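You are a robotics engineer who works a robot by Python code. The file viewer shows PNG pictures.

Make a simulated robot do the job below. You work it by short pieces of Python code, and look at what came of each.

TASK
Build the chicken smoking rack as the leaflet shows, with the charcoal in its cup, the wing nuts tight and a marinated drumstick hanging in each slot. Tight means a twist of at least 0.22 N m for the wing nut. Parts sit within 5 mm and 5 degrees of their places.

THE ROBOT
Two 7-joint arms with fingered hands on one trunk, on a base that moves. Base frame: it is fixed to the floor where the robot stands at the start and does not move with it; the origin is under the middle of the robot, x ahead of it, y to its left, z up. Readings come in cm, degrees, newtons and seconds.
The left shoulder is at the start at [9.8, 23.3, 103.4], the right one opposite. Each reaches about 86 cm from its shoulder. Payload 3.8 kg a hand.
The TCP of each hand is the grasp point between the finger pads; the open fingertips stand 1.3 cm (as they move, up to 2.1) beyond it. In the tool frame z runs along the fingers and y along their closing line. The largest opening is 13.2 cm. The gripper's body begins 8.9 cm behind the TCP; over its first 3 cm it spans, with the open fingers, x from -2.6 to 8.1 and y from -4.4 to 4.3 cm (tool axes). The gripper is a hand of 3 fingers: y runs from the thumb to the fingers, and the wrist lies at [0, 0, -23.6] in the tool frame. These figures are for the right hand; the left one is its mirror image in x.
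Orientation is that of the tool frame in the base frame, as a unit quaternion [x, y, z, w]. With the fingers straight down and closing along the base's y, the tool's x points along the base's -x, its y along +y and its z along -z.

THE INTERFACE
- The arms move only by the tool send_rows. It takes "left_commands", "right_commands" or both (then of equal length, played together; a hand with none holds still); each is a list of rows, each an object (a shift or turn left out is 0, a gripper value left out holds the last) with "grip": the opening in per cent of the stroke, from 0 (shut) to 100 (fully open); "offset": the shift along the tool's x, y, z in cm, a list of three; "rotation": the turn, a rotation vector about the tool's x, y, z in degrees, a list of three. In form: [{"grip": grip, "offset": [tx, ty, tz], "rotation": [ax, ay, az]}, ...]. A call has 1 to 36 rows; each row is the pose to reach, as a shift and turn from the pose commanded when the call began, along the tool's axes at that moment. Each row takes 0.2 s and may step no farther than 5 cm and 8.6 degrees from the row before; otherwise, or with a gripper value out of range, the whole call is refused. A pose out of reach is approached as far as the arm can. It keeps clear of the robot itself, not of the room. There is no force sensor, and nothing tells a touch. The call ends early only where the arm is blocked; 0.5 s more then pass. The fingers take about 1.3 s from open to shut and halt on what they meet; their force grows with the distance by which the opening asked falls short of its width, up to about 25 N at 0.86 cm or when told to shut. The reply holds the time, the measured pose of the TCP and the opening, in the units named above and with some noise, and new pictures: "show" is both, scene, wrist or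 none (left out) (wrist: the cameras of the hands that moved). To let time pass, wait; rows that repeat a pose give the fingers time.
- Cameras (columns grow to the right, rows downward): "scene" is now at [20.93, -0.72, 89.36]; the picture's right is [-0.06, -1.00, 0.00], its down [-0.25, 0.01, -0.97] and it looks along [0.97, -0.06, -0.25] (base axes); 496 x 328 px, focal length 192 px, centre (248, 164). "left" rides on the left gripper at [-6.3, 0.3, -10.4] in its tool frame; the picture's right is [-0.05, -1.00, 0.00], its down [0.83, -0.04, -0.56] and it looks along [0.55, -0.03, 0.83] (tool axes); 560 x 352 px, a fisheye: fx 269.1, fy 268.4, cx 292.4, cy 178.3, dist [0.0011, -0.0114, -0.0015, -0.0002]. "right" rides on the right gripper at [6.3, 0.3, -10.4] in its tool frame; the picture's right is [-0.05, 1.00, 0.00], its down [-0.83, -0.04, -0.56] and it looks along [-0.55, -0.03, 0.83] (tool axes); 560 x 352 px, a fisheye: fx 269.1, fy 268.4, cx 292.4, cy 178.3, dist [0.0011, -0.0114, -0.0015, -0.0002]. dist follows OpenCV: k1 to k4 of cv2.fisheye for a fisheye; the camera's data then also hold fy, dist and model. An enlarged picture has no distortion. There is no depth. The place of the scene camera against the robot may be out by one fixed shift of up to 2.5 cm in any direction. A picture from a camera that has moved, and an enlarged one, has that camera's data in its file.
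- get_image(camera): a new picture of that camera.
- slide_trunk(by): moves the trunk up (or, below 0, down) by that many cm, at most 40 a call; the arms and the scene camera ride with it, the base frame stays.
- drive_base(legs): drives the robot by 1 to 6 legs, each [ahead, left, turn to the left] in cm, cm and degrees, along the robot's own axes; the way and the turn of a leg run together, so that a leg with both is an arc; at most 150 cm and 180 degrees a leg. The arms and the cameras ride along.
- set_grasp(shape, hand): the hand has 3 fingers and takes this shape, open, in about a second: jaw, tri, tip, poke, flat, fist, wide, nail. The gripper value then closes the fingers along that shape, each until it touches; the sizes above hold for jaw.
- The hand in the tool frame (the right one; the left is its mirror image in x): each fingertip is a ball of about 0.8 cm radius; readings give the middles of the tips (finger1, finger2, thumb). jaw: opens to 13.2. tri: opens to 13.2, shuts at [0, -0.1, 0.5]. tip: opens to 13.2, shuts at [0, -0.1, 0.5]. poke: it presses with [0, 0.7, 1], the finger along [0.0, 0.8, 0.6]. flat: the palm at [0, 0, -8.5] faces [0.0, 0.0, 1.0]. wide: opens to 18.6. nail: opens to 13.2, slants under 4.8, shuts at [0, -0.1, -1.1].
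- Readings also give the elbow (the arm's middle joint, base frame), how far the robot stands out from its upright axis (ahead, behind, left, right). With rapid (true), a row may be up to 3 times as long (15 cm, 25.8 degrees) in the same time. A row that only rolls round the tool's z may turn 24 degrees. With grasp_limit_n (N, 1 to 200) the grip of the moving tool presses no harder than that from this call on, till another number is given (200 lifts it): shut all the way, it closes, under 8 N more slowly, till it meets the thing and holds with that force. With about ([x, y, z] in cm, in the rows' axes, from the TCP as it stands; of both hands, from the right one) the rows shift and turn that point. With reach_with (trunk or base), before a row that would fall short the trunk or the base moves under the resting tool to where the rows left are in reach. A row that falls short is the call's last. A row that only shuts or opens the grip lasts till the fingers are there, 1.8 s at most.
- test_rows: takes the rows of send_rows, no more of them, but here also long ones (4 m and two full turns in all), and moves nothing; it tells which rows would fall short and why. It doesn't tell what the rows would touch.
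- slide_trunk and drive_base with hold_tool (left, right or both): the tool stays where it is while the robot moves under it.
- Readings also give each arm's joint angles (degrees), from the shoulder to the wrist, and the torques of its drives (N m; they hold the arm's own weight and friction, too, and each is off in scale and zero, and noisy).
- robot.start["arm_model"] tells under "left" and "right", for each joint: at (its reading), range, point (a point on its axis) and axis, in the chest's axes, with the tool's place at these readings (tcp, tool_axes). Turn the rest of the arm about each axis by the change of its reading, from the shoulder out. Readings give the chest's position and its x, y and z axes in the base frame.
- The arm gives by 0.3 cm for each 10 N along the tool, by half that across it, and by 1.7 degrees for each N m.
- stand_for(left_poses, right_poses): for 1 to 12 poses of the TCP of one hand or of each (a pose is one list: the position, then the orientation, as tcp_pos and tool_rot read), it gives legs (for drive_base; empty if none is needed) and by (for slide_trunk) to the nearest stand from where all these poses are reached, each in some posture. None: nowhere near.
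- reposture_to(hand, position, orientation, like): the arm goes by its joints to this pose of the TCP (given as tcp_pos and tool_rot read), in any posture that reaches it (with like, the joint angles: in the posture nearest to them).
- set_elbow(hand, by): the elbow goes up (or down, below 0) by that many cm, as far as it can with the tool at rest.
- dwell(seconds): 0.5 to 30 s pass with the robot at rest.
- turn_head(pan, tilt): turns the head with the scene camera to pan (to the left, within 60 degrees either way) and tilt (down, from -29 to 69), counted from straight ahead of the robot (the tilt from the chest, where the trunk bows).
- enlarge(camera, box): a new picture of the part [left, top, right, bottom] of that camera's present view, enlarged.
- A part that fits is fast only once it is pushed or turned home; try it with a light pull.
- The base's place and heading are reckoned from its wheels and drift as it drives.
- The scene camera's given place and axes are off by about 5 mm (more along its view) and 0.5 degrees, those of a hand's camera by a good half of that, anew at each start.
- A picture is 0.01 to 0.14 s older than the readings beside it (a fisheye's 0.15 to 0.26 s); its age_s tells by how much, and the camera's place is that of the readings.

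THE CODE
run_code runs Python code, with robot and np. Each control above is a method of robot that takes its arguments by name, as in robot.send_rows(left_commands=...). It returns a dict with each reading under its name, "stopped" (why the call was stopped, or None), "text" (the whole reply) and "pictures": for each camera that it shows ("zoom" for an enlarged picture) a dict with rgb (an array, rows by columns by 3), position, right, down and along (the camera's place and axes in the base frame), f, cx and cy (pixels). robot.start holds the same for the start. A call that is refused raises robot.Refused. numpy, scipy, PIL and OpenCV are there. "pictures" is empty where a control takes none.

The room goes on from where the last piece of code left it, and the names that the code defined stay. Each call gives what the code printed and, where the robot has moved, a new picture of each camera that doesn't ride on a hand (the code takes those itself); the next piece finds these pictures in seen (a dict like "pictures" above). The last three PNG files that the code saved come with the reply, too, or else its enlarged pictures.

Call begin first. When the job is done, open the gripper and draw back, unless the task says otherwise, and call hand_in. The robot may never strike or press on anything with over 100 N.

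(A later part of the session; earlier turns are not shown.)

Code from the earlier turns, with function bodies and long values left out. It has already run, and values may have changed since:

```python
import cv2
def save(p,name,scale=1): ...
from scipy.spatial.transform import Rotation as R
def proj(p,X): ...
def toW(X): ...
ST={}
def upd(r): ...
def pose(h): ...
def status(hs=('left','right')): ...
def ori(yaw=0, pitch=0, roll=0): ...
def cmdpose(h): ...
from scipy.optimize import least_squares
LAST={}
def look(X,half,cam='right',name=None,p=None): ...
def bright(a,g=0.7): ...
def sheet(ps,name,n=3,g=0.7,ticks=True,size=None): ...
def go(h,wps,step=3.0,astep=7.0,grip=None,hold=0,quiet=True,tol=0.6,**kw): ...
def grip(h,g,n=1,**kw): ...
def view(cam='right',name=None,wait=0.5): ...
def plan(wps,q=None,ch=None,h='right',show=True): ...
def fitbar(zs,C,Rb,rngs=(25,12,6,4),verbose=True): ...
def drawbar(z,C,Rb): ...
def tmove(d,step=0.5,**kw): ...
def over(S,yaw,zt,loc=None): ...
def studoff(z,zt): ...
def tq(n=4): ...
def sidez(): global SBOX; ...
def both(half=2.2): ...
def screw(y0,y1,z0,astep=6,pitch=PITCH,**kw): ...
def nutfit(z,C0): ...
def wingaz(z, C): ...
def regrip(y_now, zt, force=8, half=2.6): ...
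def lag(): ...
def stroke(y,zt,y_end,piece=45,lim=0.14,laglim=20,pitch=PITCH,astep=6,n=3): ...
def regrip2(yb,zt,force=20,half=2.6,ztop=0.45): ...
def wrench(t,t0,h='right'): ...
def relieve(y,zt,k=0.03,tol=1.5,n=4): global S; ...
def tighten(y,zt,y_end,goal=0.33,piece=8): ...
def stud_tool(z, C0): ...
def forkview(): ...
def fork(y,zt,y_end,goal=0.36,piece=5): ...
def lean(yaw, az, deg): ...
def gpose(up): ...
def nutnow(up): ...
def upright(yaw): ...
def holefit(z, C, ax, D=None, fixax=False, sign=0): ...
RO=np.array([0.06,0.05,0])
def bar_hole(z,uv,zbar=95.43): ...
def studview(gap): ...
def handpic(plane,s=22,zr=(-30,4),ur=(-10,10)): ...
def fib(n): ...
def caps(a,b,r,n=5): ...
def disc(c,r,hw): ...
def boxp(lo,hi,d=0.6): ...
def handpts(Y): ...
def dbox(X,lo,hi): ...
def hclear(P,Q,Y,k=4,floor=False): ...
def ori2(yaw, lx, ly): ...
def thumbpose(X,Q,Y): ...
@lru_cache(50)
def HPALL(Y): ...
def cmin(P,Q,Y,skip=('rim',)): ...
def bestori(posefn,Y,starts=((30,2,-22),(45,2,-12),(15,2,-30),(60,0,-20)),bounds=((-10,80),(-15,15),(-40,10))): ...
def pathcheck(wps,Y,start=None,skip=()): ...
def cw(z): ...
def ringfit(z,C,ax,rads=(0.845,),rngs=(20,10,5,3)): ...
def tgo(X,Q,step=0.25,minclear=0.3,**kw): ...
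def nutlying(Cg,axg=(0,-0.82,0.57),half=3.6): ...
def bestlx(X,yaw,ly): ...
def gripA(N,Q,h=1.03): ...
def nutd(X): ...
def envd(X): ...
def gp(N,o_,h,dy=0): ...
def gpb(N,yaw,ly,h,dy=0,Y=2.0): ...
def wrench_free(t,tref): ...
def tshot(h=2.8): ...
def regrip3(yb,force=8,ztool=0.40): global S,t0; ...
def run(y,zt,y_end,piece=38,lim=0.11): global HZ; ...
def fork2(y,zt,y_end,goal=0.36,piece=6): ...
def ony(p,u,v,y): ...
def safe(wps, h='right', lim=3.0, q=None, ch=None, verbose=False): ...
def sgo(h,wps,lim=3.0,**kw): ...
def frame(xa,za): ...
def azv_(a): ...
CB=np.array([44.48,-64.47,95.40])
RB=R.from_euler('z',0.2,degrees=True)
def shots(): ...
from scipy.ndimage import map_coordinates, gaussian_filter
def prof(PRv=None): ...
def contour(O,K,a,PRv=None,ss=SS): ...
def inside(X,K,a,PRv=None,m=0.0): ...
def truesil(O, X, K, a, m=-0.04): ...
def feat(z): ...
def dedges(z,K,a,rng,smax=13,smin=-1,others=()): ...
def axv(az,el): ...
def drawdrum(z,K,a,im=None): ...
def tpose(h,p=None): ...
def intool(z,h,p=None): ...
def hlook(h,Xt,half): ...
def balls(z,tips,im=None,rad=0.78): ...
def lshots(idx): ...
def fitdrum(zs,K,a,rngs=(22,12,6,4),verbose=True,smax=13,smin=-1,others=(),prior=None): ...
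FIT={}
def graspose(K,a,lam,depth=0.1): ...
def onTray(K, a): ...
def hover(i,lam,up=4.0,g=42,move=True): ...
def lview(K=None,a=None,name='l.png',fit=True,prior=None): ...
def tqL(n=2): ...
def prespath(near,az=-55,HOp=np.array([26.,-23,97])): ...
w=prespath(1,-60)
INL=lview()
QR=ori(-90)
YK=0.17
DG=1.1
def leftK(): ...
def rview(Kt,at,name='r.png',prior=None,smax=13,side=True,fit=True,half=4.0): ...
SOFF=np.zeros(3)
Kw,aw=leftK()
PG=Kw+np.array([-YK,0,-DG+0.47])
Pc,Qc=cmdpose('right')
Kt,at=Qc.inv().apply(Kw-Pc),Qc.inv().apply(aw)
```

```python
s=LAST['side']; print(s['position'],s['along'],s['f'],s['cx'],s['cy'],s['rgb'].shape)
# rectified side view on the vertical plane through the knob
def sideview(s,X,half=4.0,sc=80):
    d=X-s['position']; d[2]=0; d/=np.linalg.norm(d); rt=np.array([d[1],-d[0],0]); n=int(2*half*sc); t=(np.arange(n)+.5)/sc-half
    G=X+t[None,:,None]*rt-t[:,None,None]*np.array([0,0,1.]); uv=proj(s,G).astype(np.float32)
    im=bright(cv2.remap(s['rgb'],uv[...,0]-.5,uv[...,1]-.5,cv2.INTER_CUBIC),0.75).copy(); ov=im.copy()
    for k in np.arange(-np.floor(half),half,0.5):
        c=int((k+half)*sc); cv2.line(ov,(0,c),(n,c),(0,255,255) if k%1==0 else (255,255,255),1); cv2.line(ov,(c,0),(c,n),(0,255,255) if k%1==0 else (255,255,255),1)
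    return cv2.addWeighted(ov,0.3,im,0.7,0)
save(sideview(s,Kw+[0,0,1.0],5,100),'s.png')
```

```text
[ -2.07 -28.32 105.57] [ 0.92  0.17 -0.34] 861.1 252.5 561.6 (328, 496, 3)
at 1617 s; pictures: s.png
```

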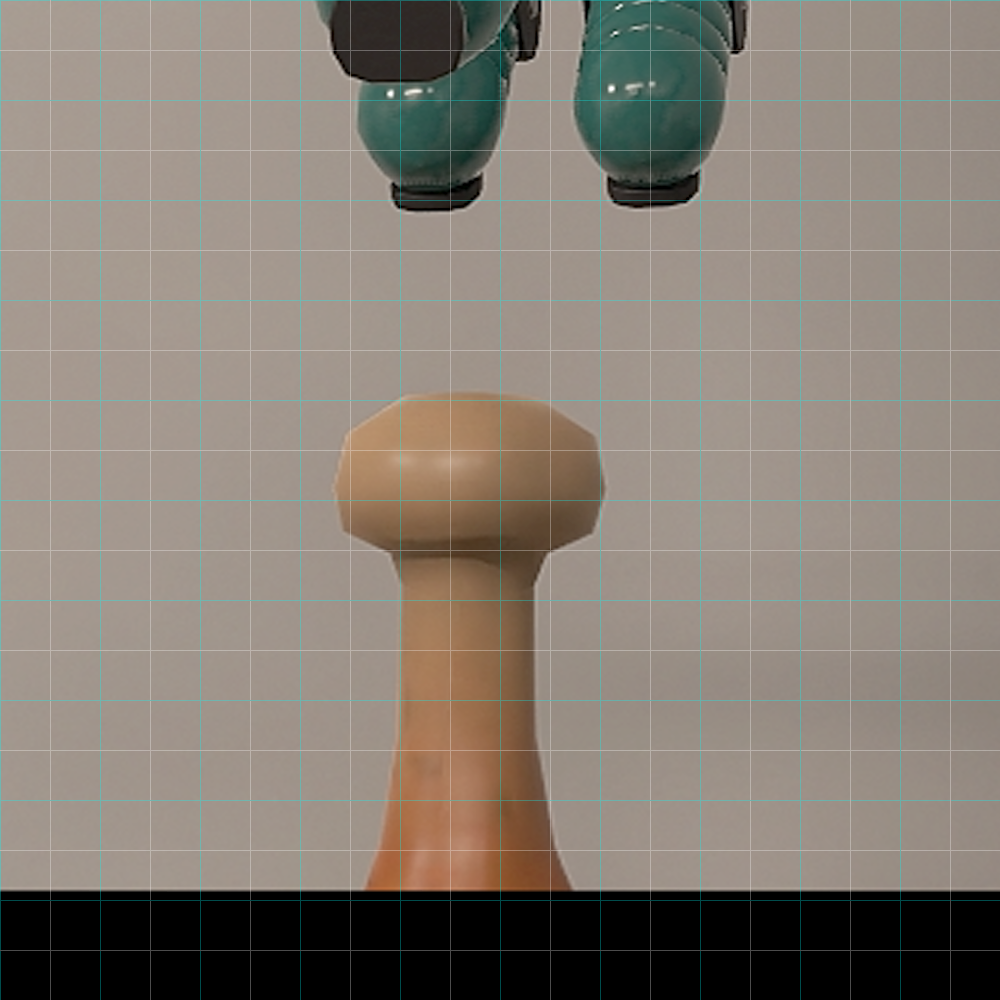

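```python
PS=np.array([0,0.02,0.1,0.42,0.95,1.38,1.6,1.9,3.4,4.2,4.7,5.5,6.5,7.5,8.4,9.2,10.2,11.2,12.0,12.45,12.6])
PR=np.array([0,0.5,0.75,1.19,1.29,1.19,0.78,0.67,0.68,0.83,0.97,1.32,1.73,2.13,2.37,2.44,2.34,1.97,1.33,0.7,0])
def basis(a):
    e1=np.cross(a,[0.3,0.5,0.81]); e1/=np.linalg.norm(e1); return e1,np.cross(a,e1)
SD=np.r_[np.linspace(0.005,1.7,90),np.linspace(1.75,12.59,160)]
def contour2(O,K,a):
    X,N,ok,s=contour(O,K,a); X,N,s=X[ok],N[ok],s[ok]
    f,df=prof(); r,dr=f(SD),df(SD); e1,e2=basis(a); th=np.linspace(0,2*np.pi,48,endpoint=False); U=np.cos(th)[:,None]*e1+np.sin(th)[:,None]*e2
    XX=K+SD[None,:,None]*a+r[None,:,None]*U[:,None]; NN=U[:,None]-dr[None,:,None]*a; NN/=np.linalg.norm(NN,axis=2)[...,None]
    g=np.sum(NN*(XX-O),2); i,j=np.nonzero(g[:,:-1]*g[:,1:]<0)
    X=np.r_[X,XX[i,j]];N=np.r_[N,NN[i,j]];s=np.r_[s,SD[j]]; k=truesil(O,X,K,a)
    return X[k],N[k],s[k]
def dedges(z,K,a,rng,smax=13,smin=-1,others=()):
    O=z['position']; X,N,s=contour2(O,K,a); ok=(s<=smax)&(s>=smin)&((X-O)@z['along']>1)
    for K2,a2 in others: ok&=truesil(O,X,K2,a2,m=0.3)
    uv=proj(z,X); n=proj(z,X+0.02*N)-uv; n/=np.linalg.norm(n,axis=1)[:,None]+1e-9
    H,Wd=z['rgb'].shape[:2]; ft=feat(z); t=np.arange(-rng-3,rng+3.01,0.5); pts=uv[:,None]+t[None,:,None]*n[:,None]
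    ok&=(pts.min((1,2))>1)&(pts[...,0].max(1)<Wd-1)&(pts[...,1].max(1)<H-1)
    co=[pts[...,1]-.5,pts[...,0]-.5]; v=map_coordinates(ft,co,order=1,mode='nearest'); tl=map_coordinates(z['teal'],co,order=1,mode='nearest')
    g=v[:,:-12]-v[:,12:]; g1=v[:,4:-8]-v[:,8:-4]; sc=g+2*g1; j=sc.argmax(1); i=np.arange(len(j))
    ok&=(g[i,j]>0.035)&(j>0)&(j<sc.shape[1]-1)&(tl[:,:len(t)//2+1].max(1)<0.3)&(v[i,j]>0.07)
    return X[ok],(uv+t[6:-6][j][:,None]*n)[ok],n[ok],s[ok]
def fitdrum(zs,K,a,rngs=(22,12,6,4),verbose=True,smax=13,smin=-1,others=(),prior=None,wmeat=1.0):
    zs=[z for z in zs if z is not None]; K=np.array(K,float); a=np.array(a,float); a/=np.linalg.norm(a); K0,a0=K.copy(),a.copy()
    for rng in rngs:
        data=[(z,)+dedges(z,K,a,rng,smax,smin,others) for z in zs]; e1,e2=basis(a); wt=np.concatenate([np.where(d[4]>4,wmeat,1.0) for d in data])
        def un(x):
            Rn=R.from_rotvec(np.radians(x[3]*e1+x[4]*e2)); return K+x[:3],Rn
        def f(x):
            Kn,Rn=un(x); return np.concatenate([np.sum((proj(z,Kn+Rn.apply(X-K))-e)*n,1) if len(X) else np.zeros(0) for z,X,e,n,_ in data])
        def ft(x):
            Kn,Rn=un(x); an=Rn.apply(a); r=f(x); c=max(1.5,rng/5); r=wt*np.sign(r)*c*np.sqrt(np.log1p((r/c)**2))
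            return np.r_[r,0.3*(Kn-K0),0.05*np.degrees(an-a0),prior(Kn,an) if prior else []]
        s=least_squares(ft,np.zeros(5)); res=f(s.x); K,Rn=un(s.x); a=Rn.apply(a)
    FIT.update(n=len(res),med=float(np.median(np.abs(res))) if len(res) else 99)
    if verbose: print('n',len(res),'med',round(FIT['med'],2),'mean',res.mean().round(2),'K',K,'a',a.round(3),'meat',K+9.2*a)
    return K,a
def drawdrum(z,K,a,im=None):
    im=bright(z['rgb'],0.7).copy() if im is None else im
    for u,v in proj(z,contour2(z['position'],K,a)[0]):
        if abs(u)<3000 and abs(v)<3000: cv2.circle(im,(int(round(u-.5)),int(round(v-.5))),1,(0,255,0),-1)
    return im
def rview(Kt,at,name='r.png',prior=None,smax=13,side=True,fit=True,half=4.5,wmeat=0.4,mid=2.5):
    view('right'); z=hlook('right',Kt+mid*at,half); z=dict(z); z['position']=z['position']-RO
    if fit: Kt,at=fitdrum([z],Kt,at,rngs=(30,16,8,5),prior=prior,smax=smax,wmeat=wmeat)
    im=balls(z,np.array(ST['right_fingertips'])-RO,drawdrum(z,Kt,at)); ims=[cv2.resize(im,(int(700*im.shape[1]/im.shape[0]),700))]
    if side:
        view('scene',wait=0); P,Q=pose('right'); X=P+Q.apply(Kt)+[0,0.3,1.0]; s=look(X,5.5,cam='scene'); LAST['side']=s
        ims.append(sideview(s,X,3.5,100))
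    save(np.hstack(ims),name); LAST['rz']=z
    return Kt,at
z1=LAST['rz']; Kt2,at2=fitdrum([z1],Kt,at,rngs=(30,16,8,5),prior=lambda K,a:100*(a-at),wmeat=0.4)
go('right',[(PG+[0,0,2],QR)],step=1,hold=1)
Kt3,at3=rview(Kt2-[0,0,2],at,prior=lambda K,a:100*(a-at))
z1b=dict(z1); z1b['position']=z1['position']-[0,0,2]
Kt4,at4=fitdrum([z1b,LAST['rz']],Kt3,at3,wmeat=0.4); print(pose('right')[0]-cmdpose('right')[0])
```

```text
n 53 med 0.49 mean 0.02 K [-0.13 -0.16  4.15] a [0.01 0.01 1.  ] meat [-0.02 -0.1  13.35]
n 70 med 0.97 mean 0.03 K [-0.15 -0.1   2.16] a [0.01 0.01 1.  ] meat [-0.05 -0.03 11.36]
n 113 med 1.2 mean 0.28 K [-0.06 -0.12  2.02] a [0.01 0.01 1.  ] meat [ 0.01 -0.06 11.22]
[ 0.02 -0.12 -0.01]
at 1618 s; pictures: scene, r.png
```

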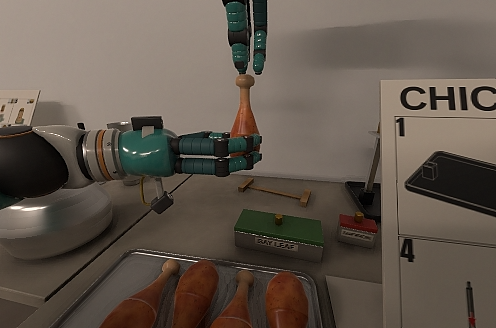

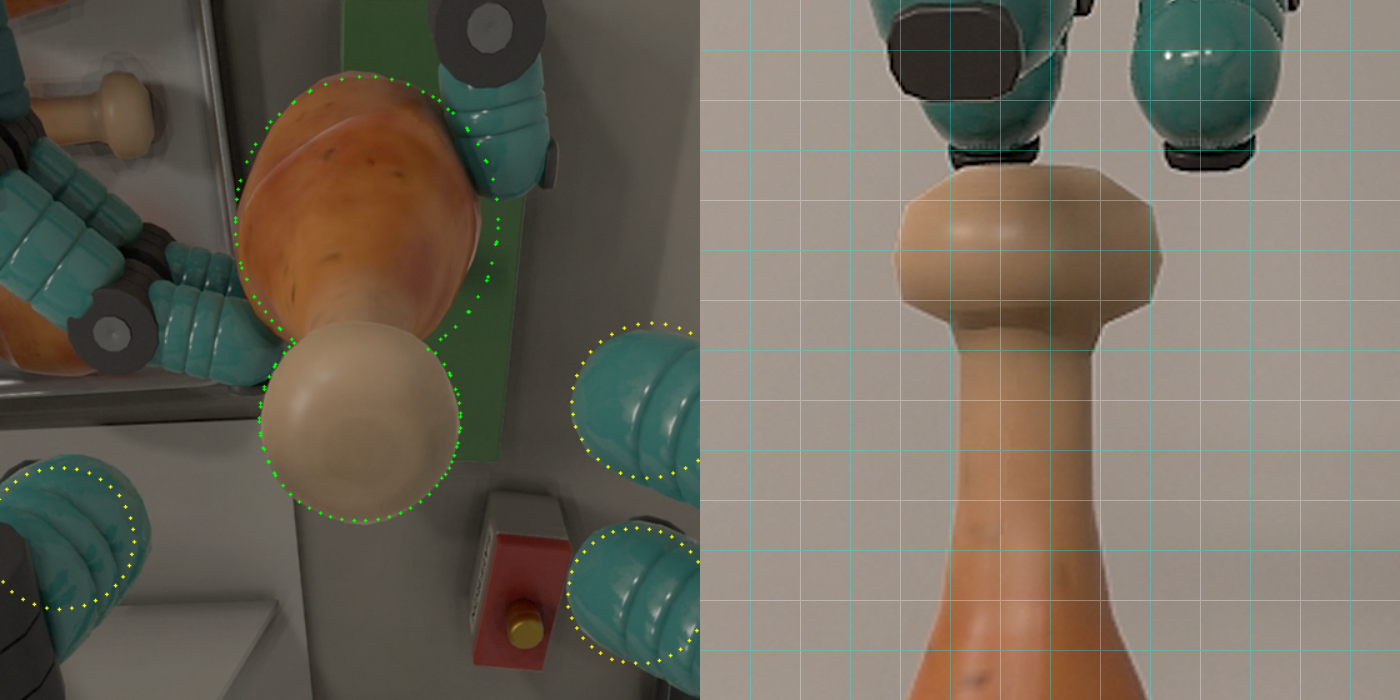

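```python
tmove([0,-0.28,0.5]); tmove([0,0,1.95],step=0.7)
Kt,at=rview(np.array([0,0.17,-0.58]),np.array([0,0,1.]),prior=lambda K,a:np.r_[20*(K[2]+0.58),50*(a-[0,0,1])],mid=2.0); print(ST['left_grip_width'])
```

```text
n 92 med 1.42 mean 0.38 K [-0.15  0.16 -0.39] a [0.01 0.   1.  ] meat [-0.08  0.19  8.81]
4.06
at 1621 s; pictures: scene, r.png
```

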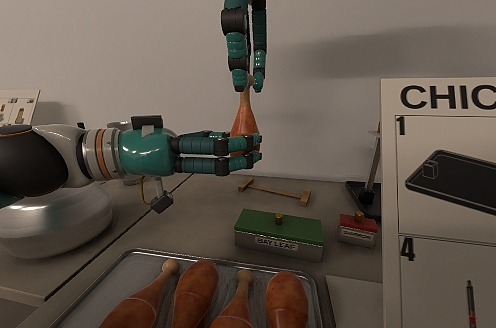

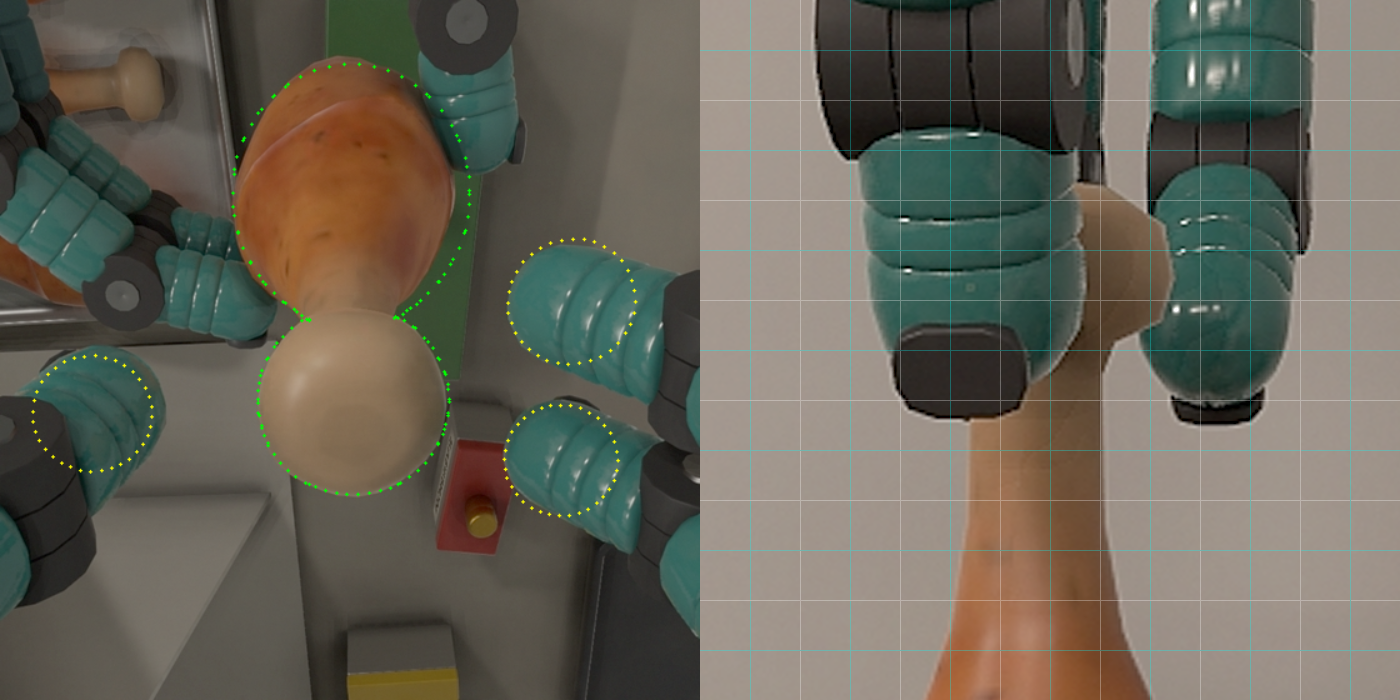

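```python
tmove([0,0,-0.22])
print('w',grip('right',0,grasp_limit_n=10)); upd(robot.dwell(seconds=0.5)); print(ST['right_grip_width'],ST['right_fingertips'],ST['left_grip_width'])
Kt,at=rview(np.array([0,0.17,-0.6]),np.array([0,0,1.]),prior=lambda K,a:np.r_[60*(K[2]+0.6),50*(a-[0,0,1])],mid=2.0); print(ST['right_grip_width'])
```

```text
w 1.61
1.61 [[1.29, 1.75, 0.47], [-1.23, 1.31, 0.48], [-0.02, -1.7, 0.36]] 4.05
n 50 med 1.47 mean -0.18 K [ 0.28  0.06 -0.6 ] a [-0.03  0.02  1.  ] meat [0.04 0.24 8.6 ]
1.65
at 1624 s; pictures: scene, r.png
```

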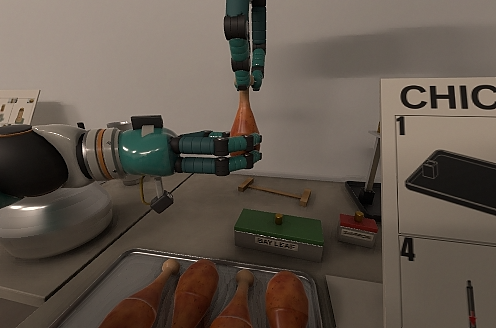

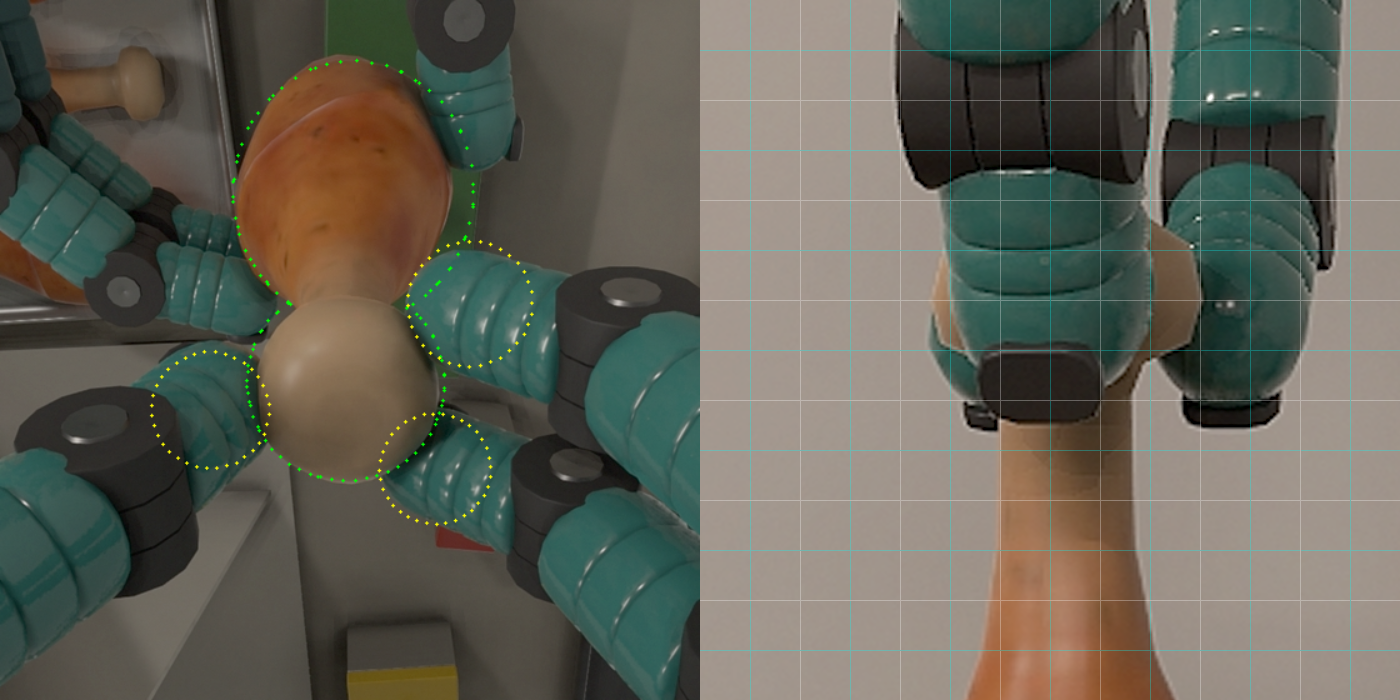

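```python
grip('right',25); tmove([0.19,0,0])
print('w',grip('right',0,grasp_limit_n=10)); upd(robot.dwell(seconds=0.5)); print(ST['right_grip_width'],ST['right_fingertips'],ST['left_grip_width'])
Kt,at=rview(np.array([0,0.1,-0.6]),np.array([0,0,1.]),prior=lambda K,a:np.r_[60*(K[2]+0.6),50*(a-[0,0,1])],mid=2.0); print(ST['right_grip_width'],ST['right_fingertips'])
```

```text
w 1.62
1.62 [[1.19, 1.7, 0.58], [-1.18, 1.48, 0.48], [-0.01, -1.7, 0.46]] 4.04
n 53 med 1.41 mean 0.84 K [ 0.05  0.1  -0.59] a [-0.02  0.01  1.  ] meat [-0.15  0.22  8.6 ]
1.62 [[1.19, 1.7, 0.58], [-1.18, 1.48, 0.48], [-0.01, -1.7, 0.46]]
at 1628 s; pictures: scene, r.png
```

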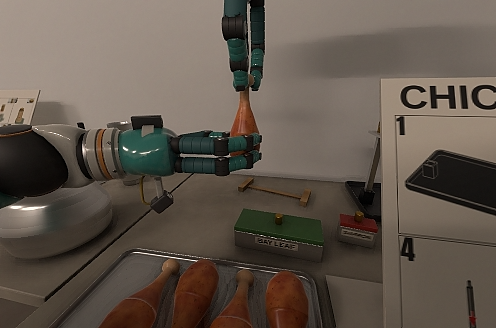

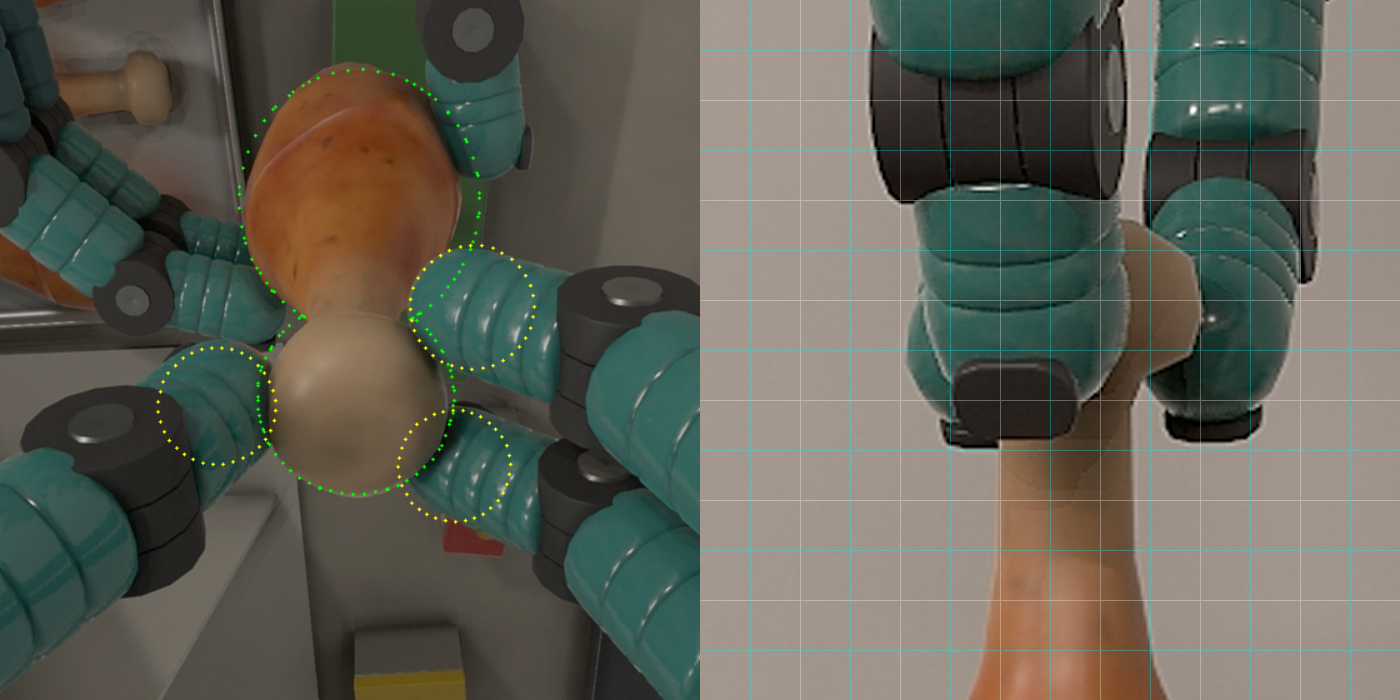

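```python
print('left',grip('left',50)); print(ST['right_grip_width'],ST['right_fingertips'])
upd(robot.dwell(seconds=1.5)); print(ST['right_grip_width'],ST['right_fingertips'])
Kt,at=rview(np.array([0,0.1,-0.7]),np.array([0,0,1.]),prior=lambda K,a:np.r_[60*(K[2]+0.7),20*(a-[0,0,1])],mid=2.0); print(ST['right_grip_width'],ST['right_fingertips'])
```

```text
left 6.48
1.62 [[1.19, 1.7, 0.58], [-1.18, 1.48, 0.48], [-0.01, -1.7, 0.46]]
1.62 [[1.19, 1.7, 0.58], [-1.18, 1.48, 0.48], [-0.01, -1.7, 0.46]]
n 52 med 1.19 mean 0.01 K [ 0.14  0.13 -0.7 ] a [-0.03  0.01  1.  ] meat [-0.14  0.22  8.5 ]
1.62 [[1.19, 1.7, 0.58], [-1.18, 1.48, 0.48], [-0.01, -1.7, 0.46]]
at 1631 s; pictures: scene, r.png
```

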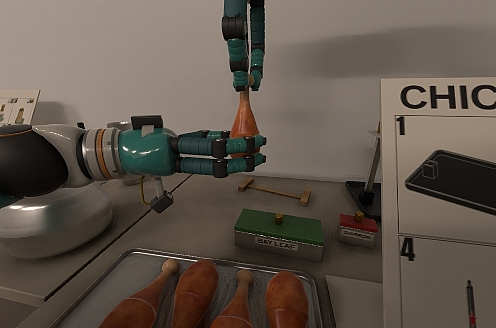

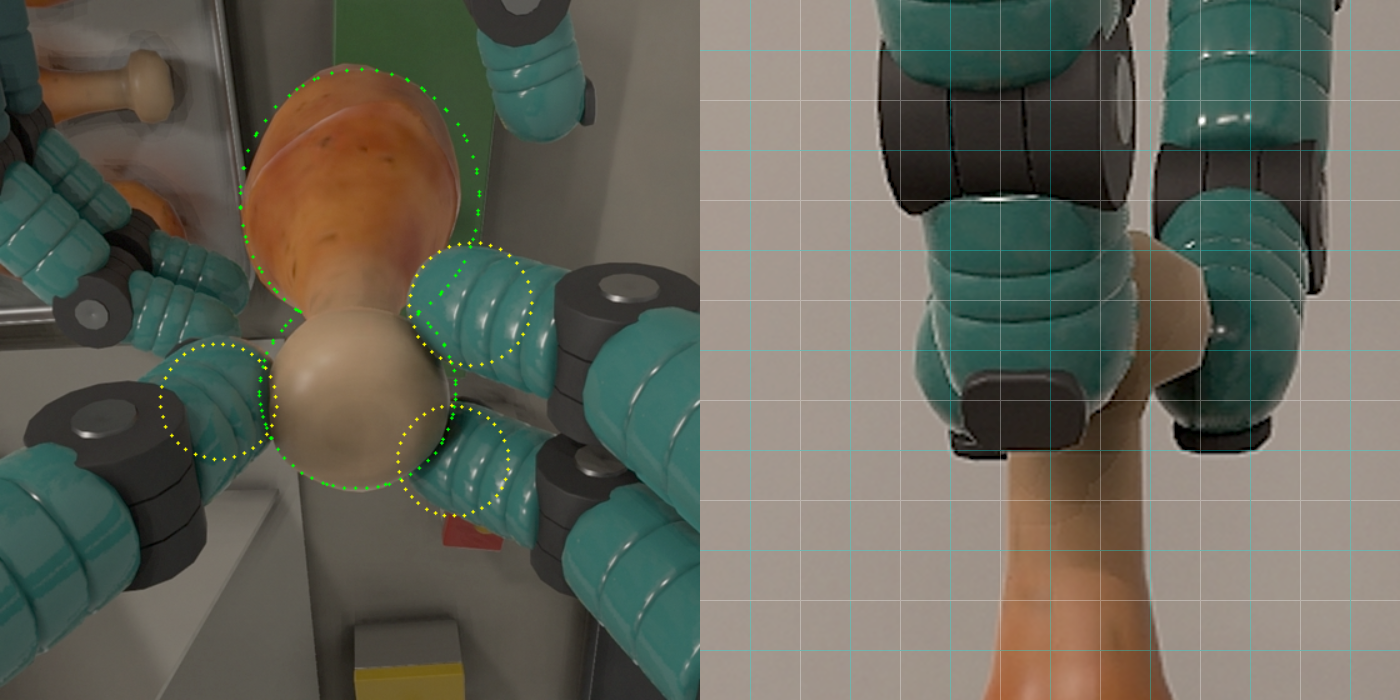

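```python
def leftback(d=9):
    P,Q=cmdpose('left'); sgo('left',[(P-d*Q.apply([0,0,1.]),Q)],grip=65,step=2)
grip('left',65); leftback()
INR=(Kt,at)
def slotP(k): return CB+RB.apply([0,5.61*k,0])
def carry(k):
    S=slotP(k); P0,_=cmdpose('right')
    w=[(P0+[1,-1,0],QR),((34,-33,104.5),QR),((37,max(S[1]+6,-48) if k>0 else -48,102.5),QR),((37.5,S[1],100),QR),((39.2,S[1],98.3),QR)]
    safe(w); go('right',w[:1],step=0.7); go('right',w[1:],step=2.0,hold=2)
carry(-2); print(ST['right_grip_width'],ST['right_fingertips'])
def barview(k,name='r.png'):
    global INR
    INR=rview(*INR,prior=lambda K,a:np.r_[60*(K[2]-INR[0][2]),20*(a-[0,0,1])],mid=2.0,side=False,name='r0.png'); z0=LAST['rz']
    Pc,Qc=cmdpose('right'); S=slotP(k); zs=[cw(look(S+[-1,dy,0],5.5)) for dy in (3,-3)]
    C,Rb=fitbar(zs,CB,RB,rngs=(14,8,5,4)); Sm=C+Rb.apply([0,5.61*k,0])
    neck=Pc+tpose('right')[1].apply(INR[0]+2.85*INR[1]); print('slot',Sm,'model',S,'neck',neck,'tcp',Pc)
    sheet([balls(z0,np.array(ST['right_fingertips'])-RO,drawdrum(z0,*INR))]+[drawbar(z,C,Rb) for z in zs],name,3,1.0)
    return Sm,neck
Sm,neck=barview(-2)
```

```text
1.63 [[1.2, 1.69, 0.54], [-1.18, 1.48, 0.48], [-0.01, -1.7, 0.46]]
n 56 med 0.97 mean -0.37 K [ 0.22  0.12 -0.7 ] a [-0.04  0.02  1.  ] meat [-0.11  0.28  8.49]
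n 96 med 0.28 in1.5 0.99 C [ 44.36 -64.42  95.45] rot [0.2  0.5  0.26] holes [ 44.29 -48.92  95.5 ] [ 44.43 -79.92  95.39]
slot [ 44.41 -75.64  95.41] model [ 44.52 -75.69  95.4 ] neck [ 39.37 -75.58  96.15] tcp [ 39.2  -75.69  98.3 ]
at 1642 s; pictures: scene, r0.png, r.png
```

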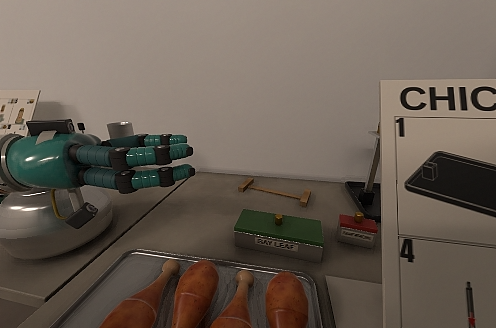

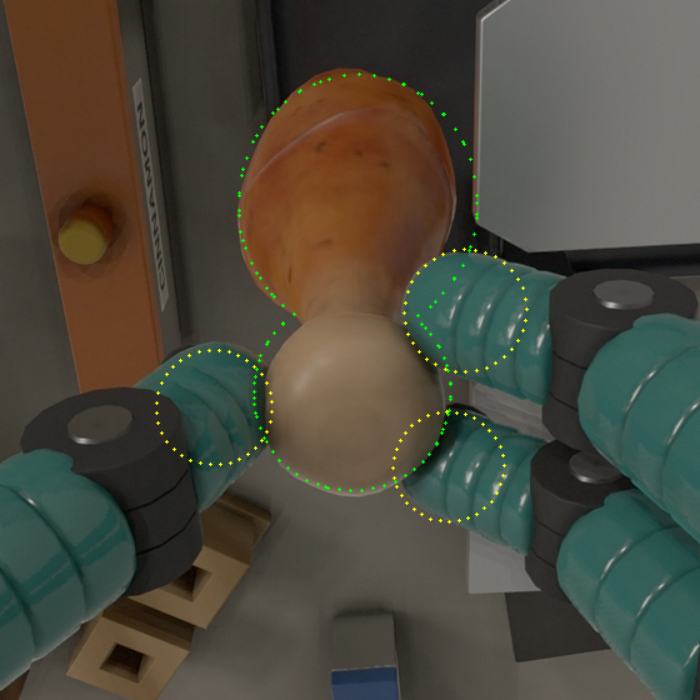

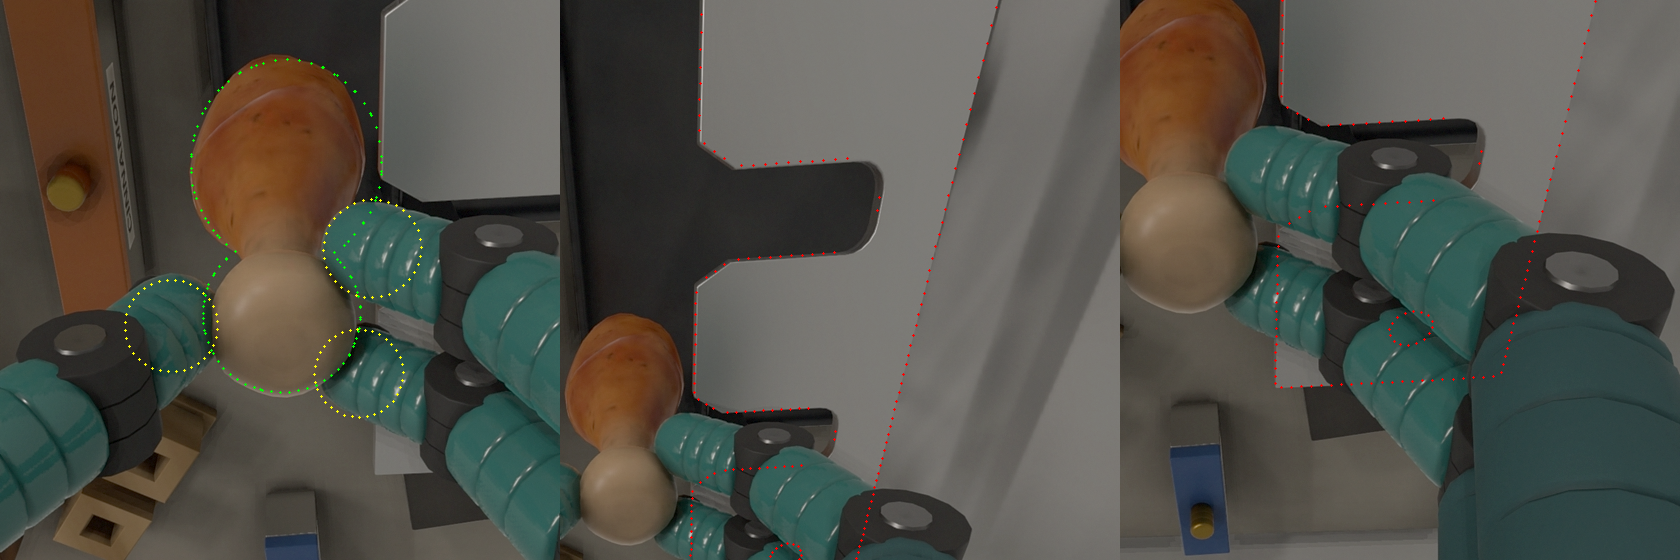

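```python
ZIN=97.3
def slide(x,y,z=None,step=0.6):
    go('right',[((x,y,ZIN if z is None else z),QR)],step=step,hold=1)
def rpic(name='r.png',half=5.0):
    view('right'); z=hlook('right',np.array([0,0.3,1.5]),half); return z
yk=-75.69
slide(39.6,yk); t0=tq(2); za=rpic()
slide(42.3,yk); print(wrench(tq(2),t0),ST['right_grip_width']); zb=rpic()
sheet([za,zb],'r.png',2,0.7)
```

```text
[-0.16 -0.11  1.95 -0.01] 1.63
at 1647 s; pictures: scene, r.png
```

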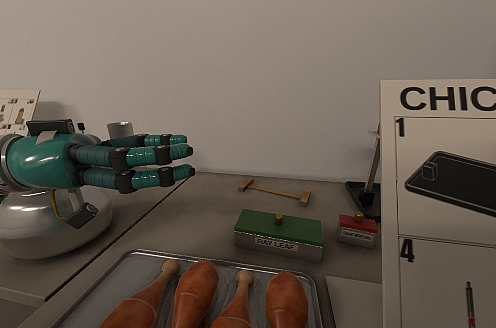

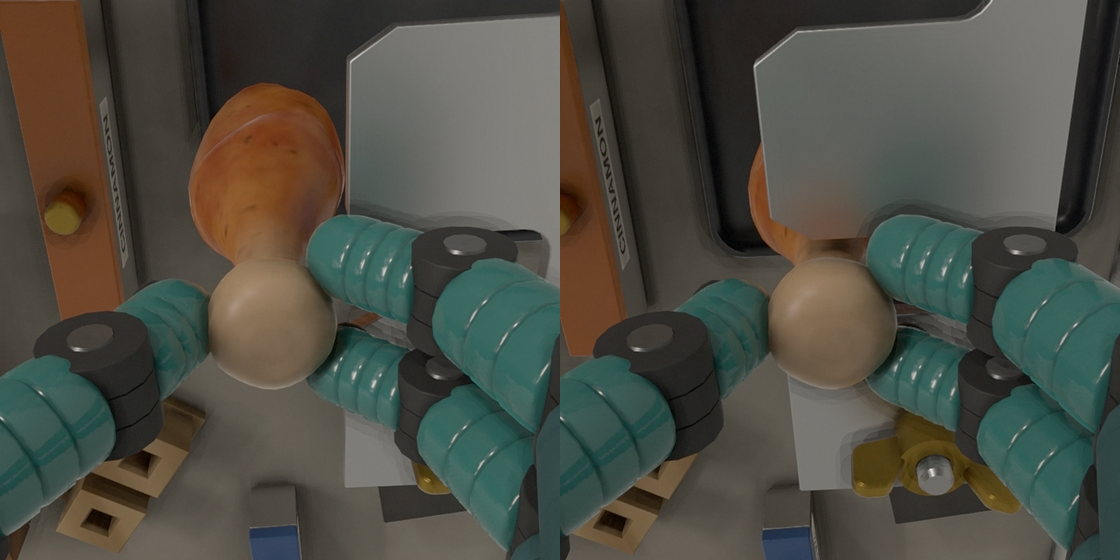

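```python
slide(44.27,yk); print(wrench(tq(2),t0),ST['right_grip_width']); zb=rpic()
def lside(k,half=5.0,sc=70,dz=0.5):
    view('left',wait=0); X=slotP(k)+[0,0,dz]; s=look(X,half*1.3,cam='left'); return sideview(s,X,half,sc)
sv=lside(-2)
save(np.hstack([cv2.resize(bright(zb['rgb'],0.7),(700,700)),sv]),'r.png')
```

```text
[-0.21 -0.14  3.65 -0.  ] 1.62
at 1650 s; pictures: scene, r.png
```

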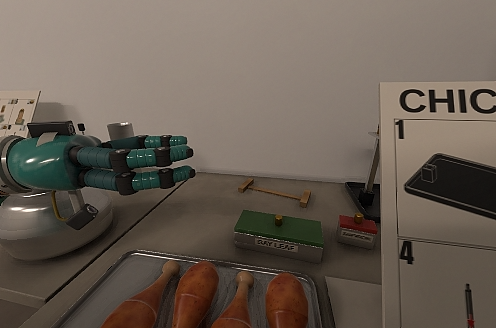

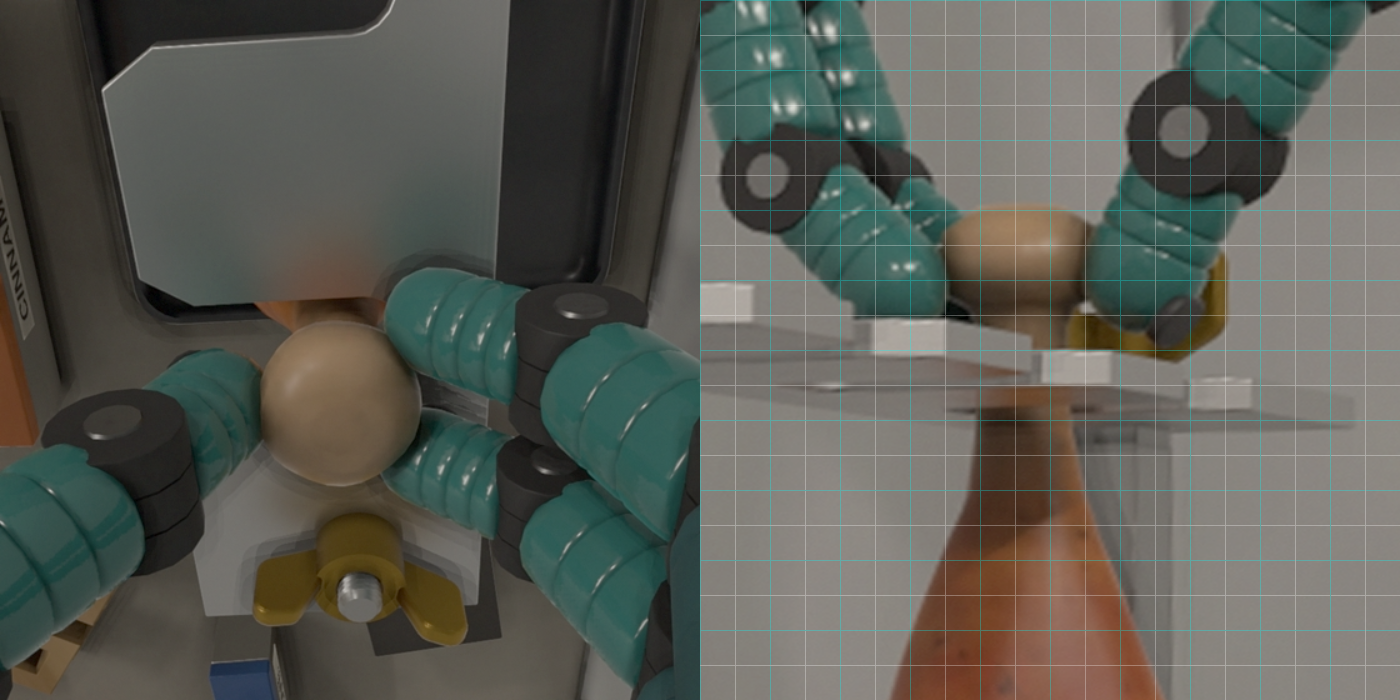

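```python
t0=tq(3)
for dz in (0.15,0.3,0.4):
    slide(44.27,yk,ZIN-dz); f=wrench(tq(2),t0); print(dz,f,ST['right_grip_width'])
    if f[2]<-2.0: break
zb=rpic(); sv=lside(-2)
save(np.hstack([cv2.resize(bright(zb['rgb'],0.7),(700,700)),sv]),'r.png')
```

```text
0.15 [ 0.04 -0.08 -0.07  0.04] 1.62
0.3 [ 0.08 -0.18 -0.5   0.02] 1.62
0.4 [-0.24  0.45 -1.63  0.  ] 1.62
at 1657 s; pictures: scene, r.png
```

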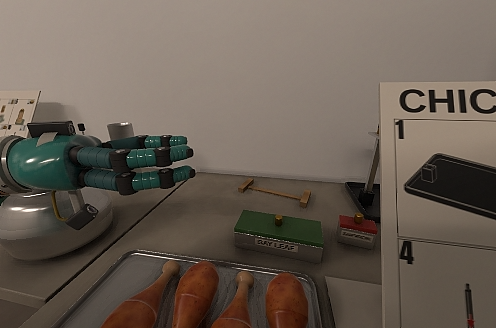

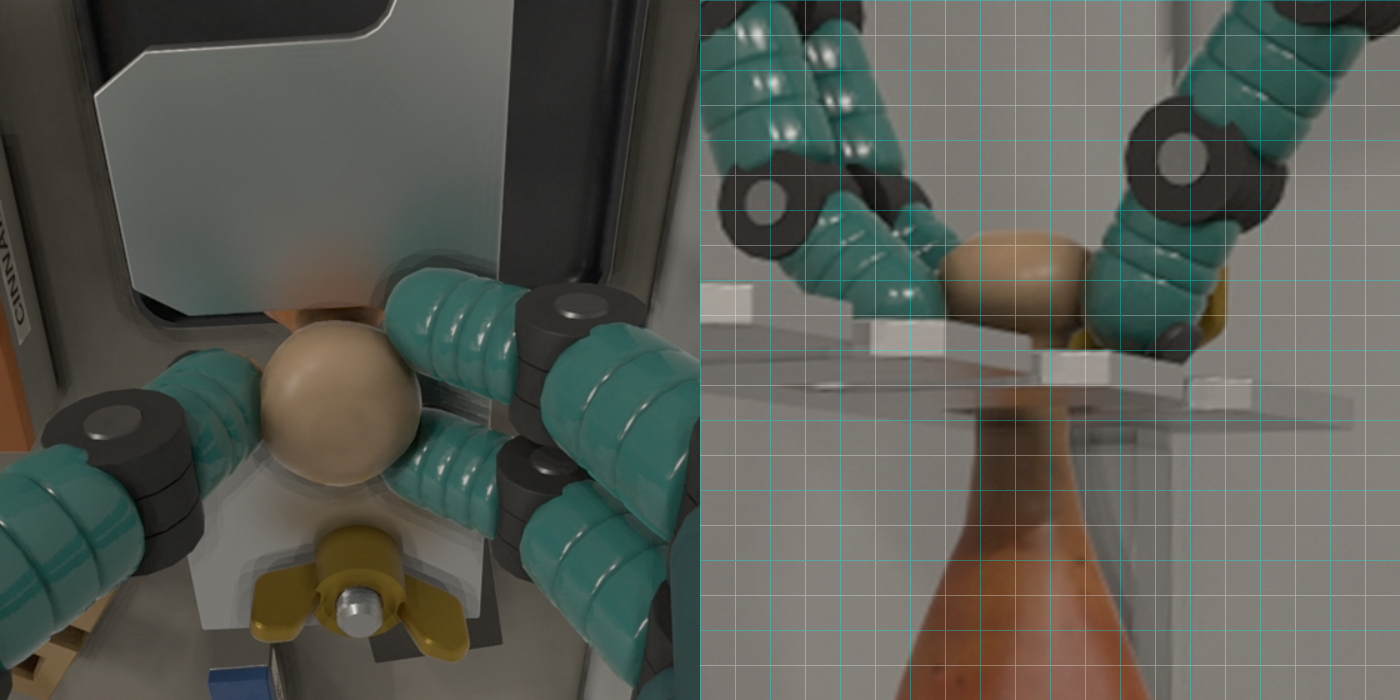

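```python
print(grip('right',0,grasp_limit_n=3)); print(grip('right',0,grasp_limit_n=1)); upd(robot.dwell(seconds=1)); print(ST['right_grip_width']); za=rpic(); s1=lside(-2)
print(grip('right',22)); upd(robot.dwell(seconds=1)); zb=rpic(); s2=lside(-2)
sheet([za,cv2.resize(s1,(560,560)),zb,cv2.resize(s2,(560,560))],'r.png',2,0.85)
```

```text
1.58
1.67
1.61
3.01
at 1662 s; pictures: scene, r.png
```

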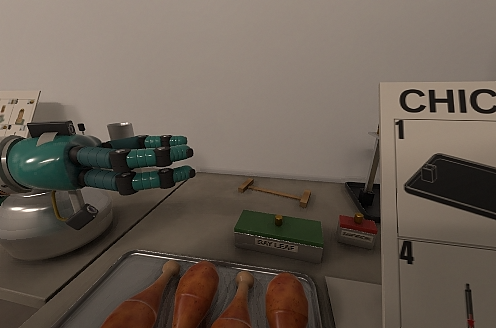

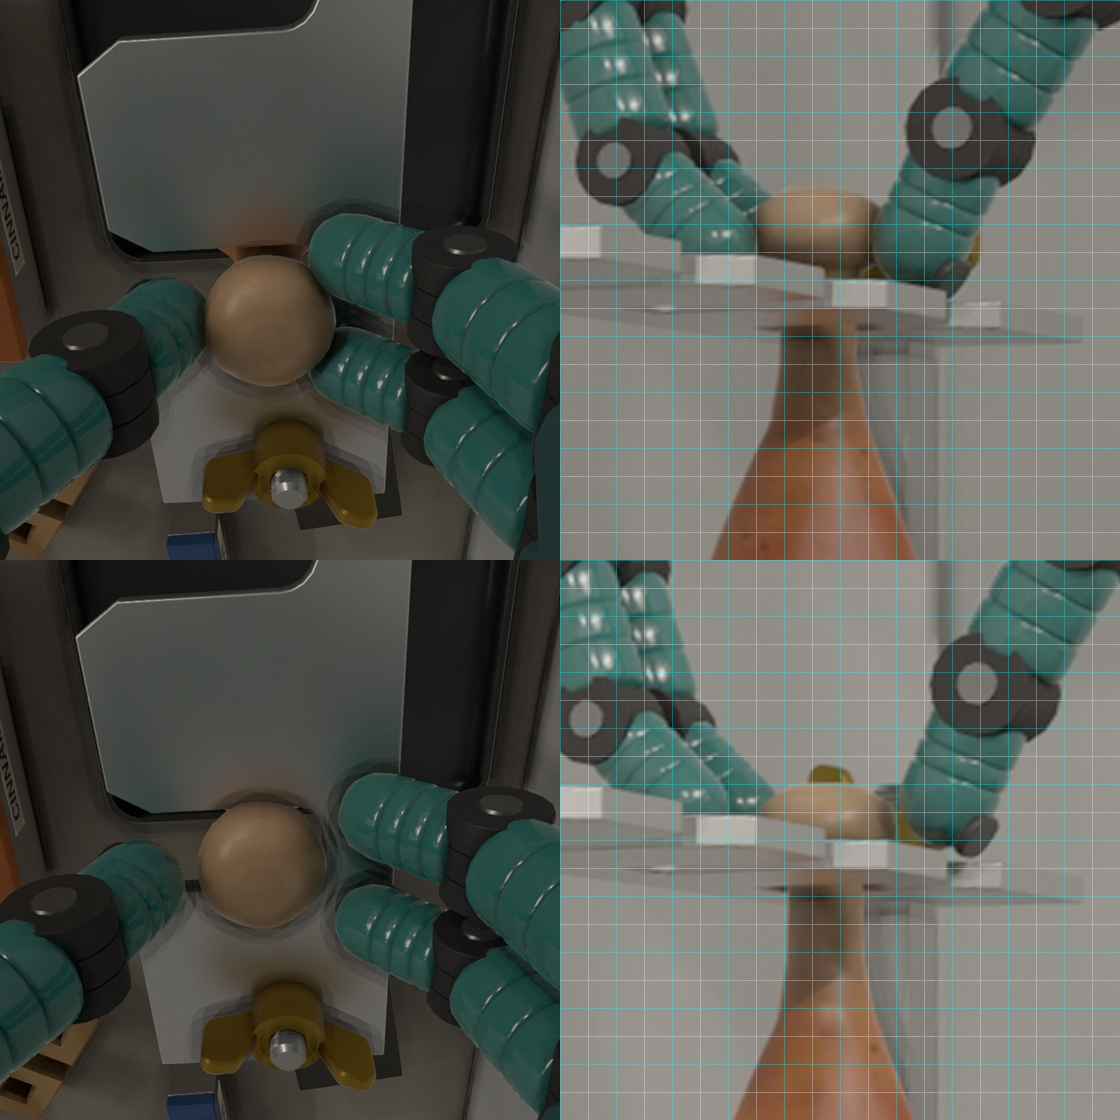

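```python
P,_=cmdpose('right'); go('right',[(P+[0,0,2.5],QR)],step=0.8); grip('right',70,grasp_limit_n=200)
def checkhang(ks,k0,name='r.png'):
    S=slotP(k0); zs=[]; zk={k:[] for k in ks}
    for dP in ([-1,-3.5,6.5],[-7,0,5.5]):
        sgo('right',[(S+dP,QR)],hold=1); view('right')
        zs+=[cw(look(S+[-1,dy,0],5.5)) for dy in (3,-1)]
        for k in ks: zk[k].append(cw(look(slotP(k)+[0,0,-2.0],6.0)))
    out=[]
    for k in ks:
        Ks=[]; zz=[]
        for j in range(2):
            C,Rb=fitbar(zs[2*j:2*j+2],CB,RB,rngs=(14,8,5,4),verbose=(k==ks[0])); z=dict(zk[k][j]); Sm=C+Rb.apply([0,5.61*k,0])
            z['position']=z['position']-Sm; zz.append(z)
        K,a=fitdrum(zz,[0,0,1.55],[0,0,-1.],rngs=(25,14,8,5),smax=1.5,prior=lambda K,a:100*(a-[0,0,-1]),verbose=False)
        print('slot',k,'knob top from the slot place',K,FIT); out+=[drawdrum(z,K,a) for z in zz]
    sheet(out,name,2,1.0); return zz
zz=checkhang([-2],-2); save(lside(-2,8,50,-5),'l.png')
```

```text
right at [ 37.79 -75.56 100.97] err [0.27 0.13 0.07] ang [-0.18 -0.18  0.26] w 9.11
n 200 med 0.27 in1.5 0.95 C [ 44.43 -64.48  95.3 ] rot [-0.2  -0.44  0.21] holes [ 44.37 -48.98  95.24] [ 44.48 -79.98  95.35]
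n 117 med 0.44 in1.5 0.85 C [ 44.35 -64.46  95.37] rot [-0.12  0.59  0.33] holes [ 44.26 -48.96  95.34] [ 44.43 -79.96  95.4 ]
slot -2 knob top from the slot place [-0.3  -0.05  1.35] {'n': 63, 'med': 0.7788763607593054}
at 1668 s; pictures: scene, r.png, l.png
```

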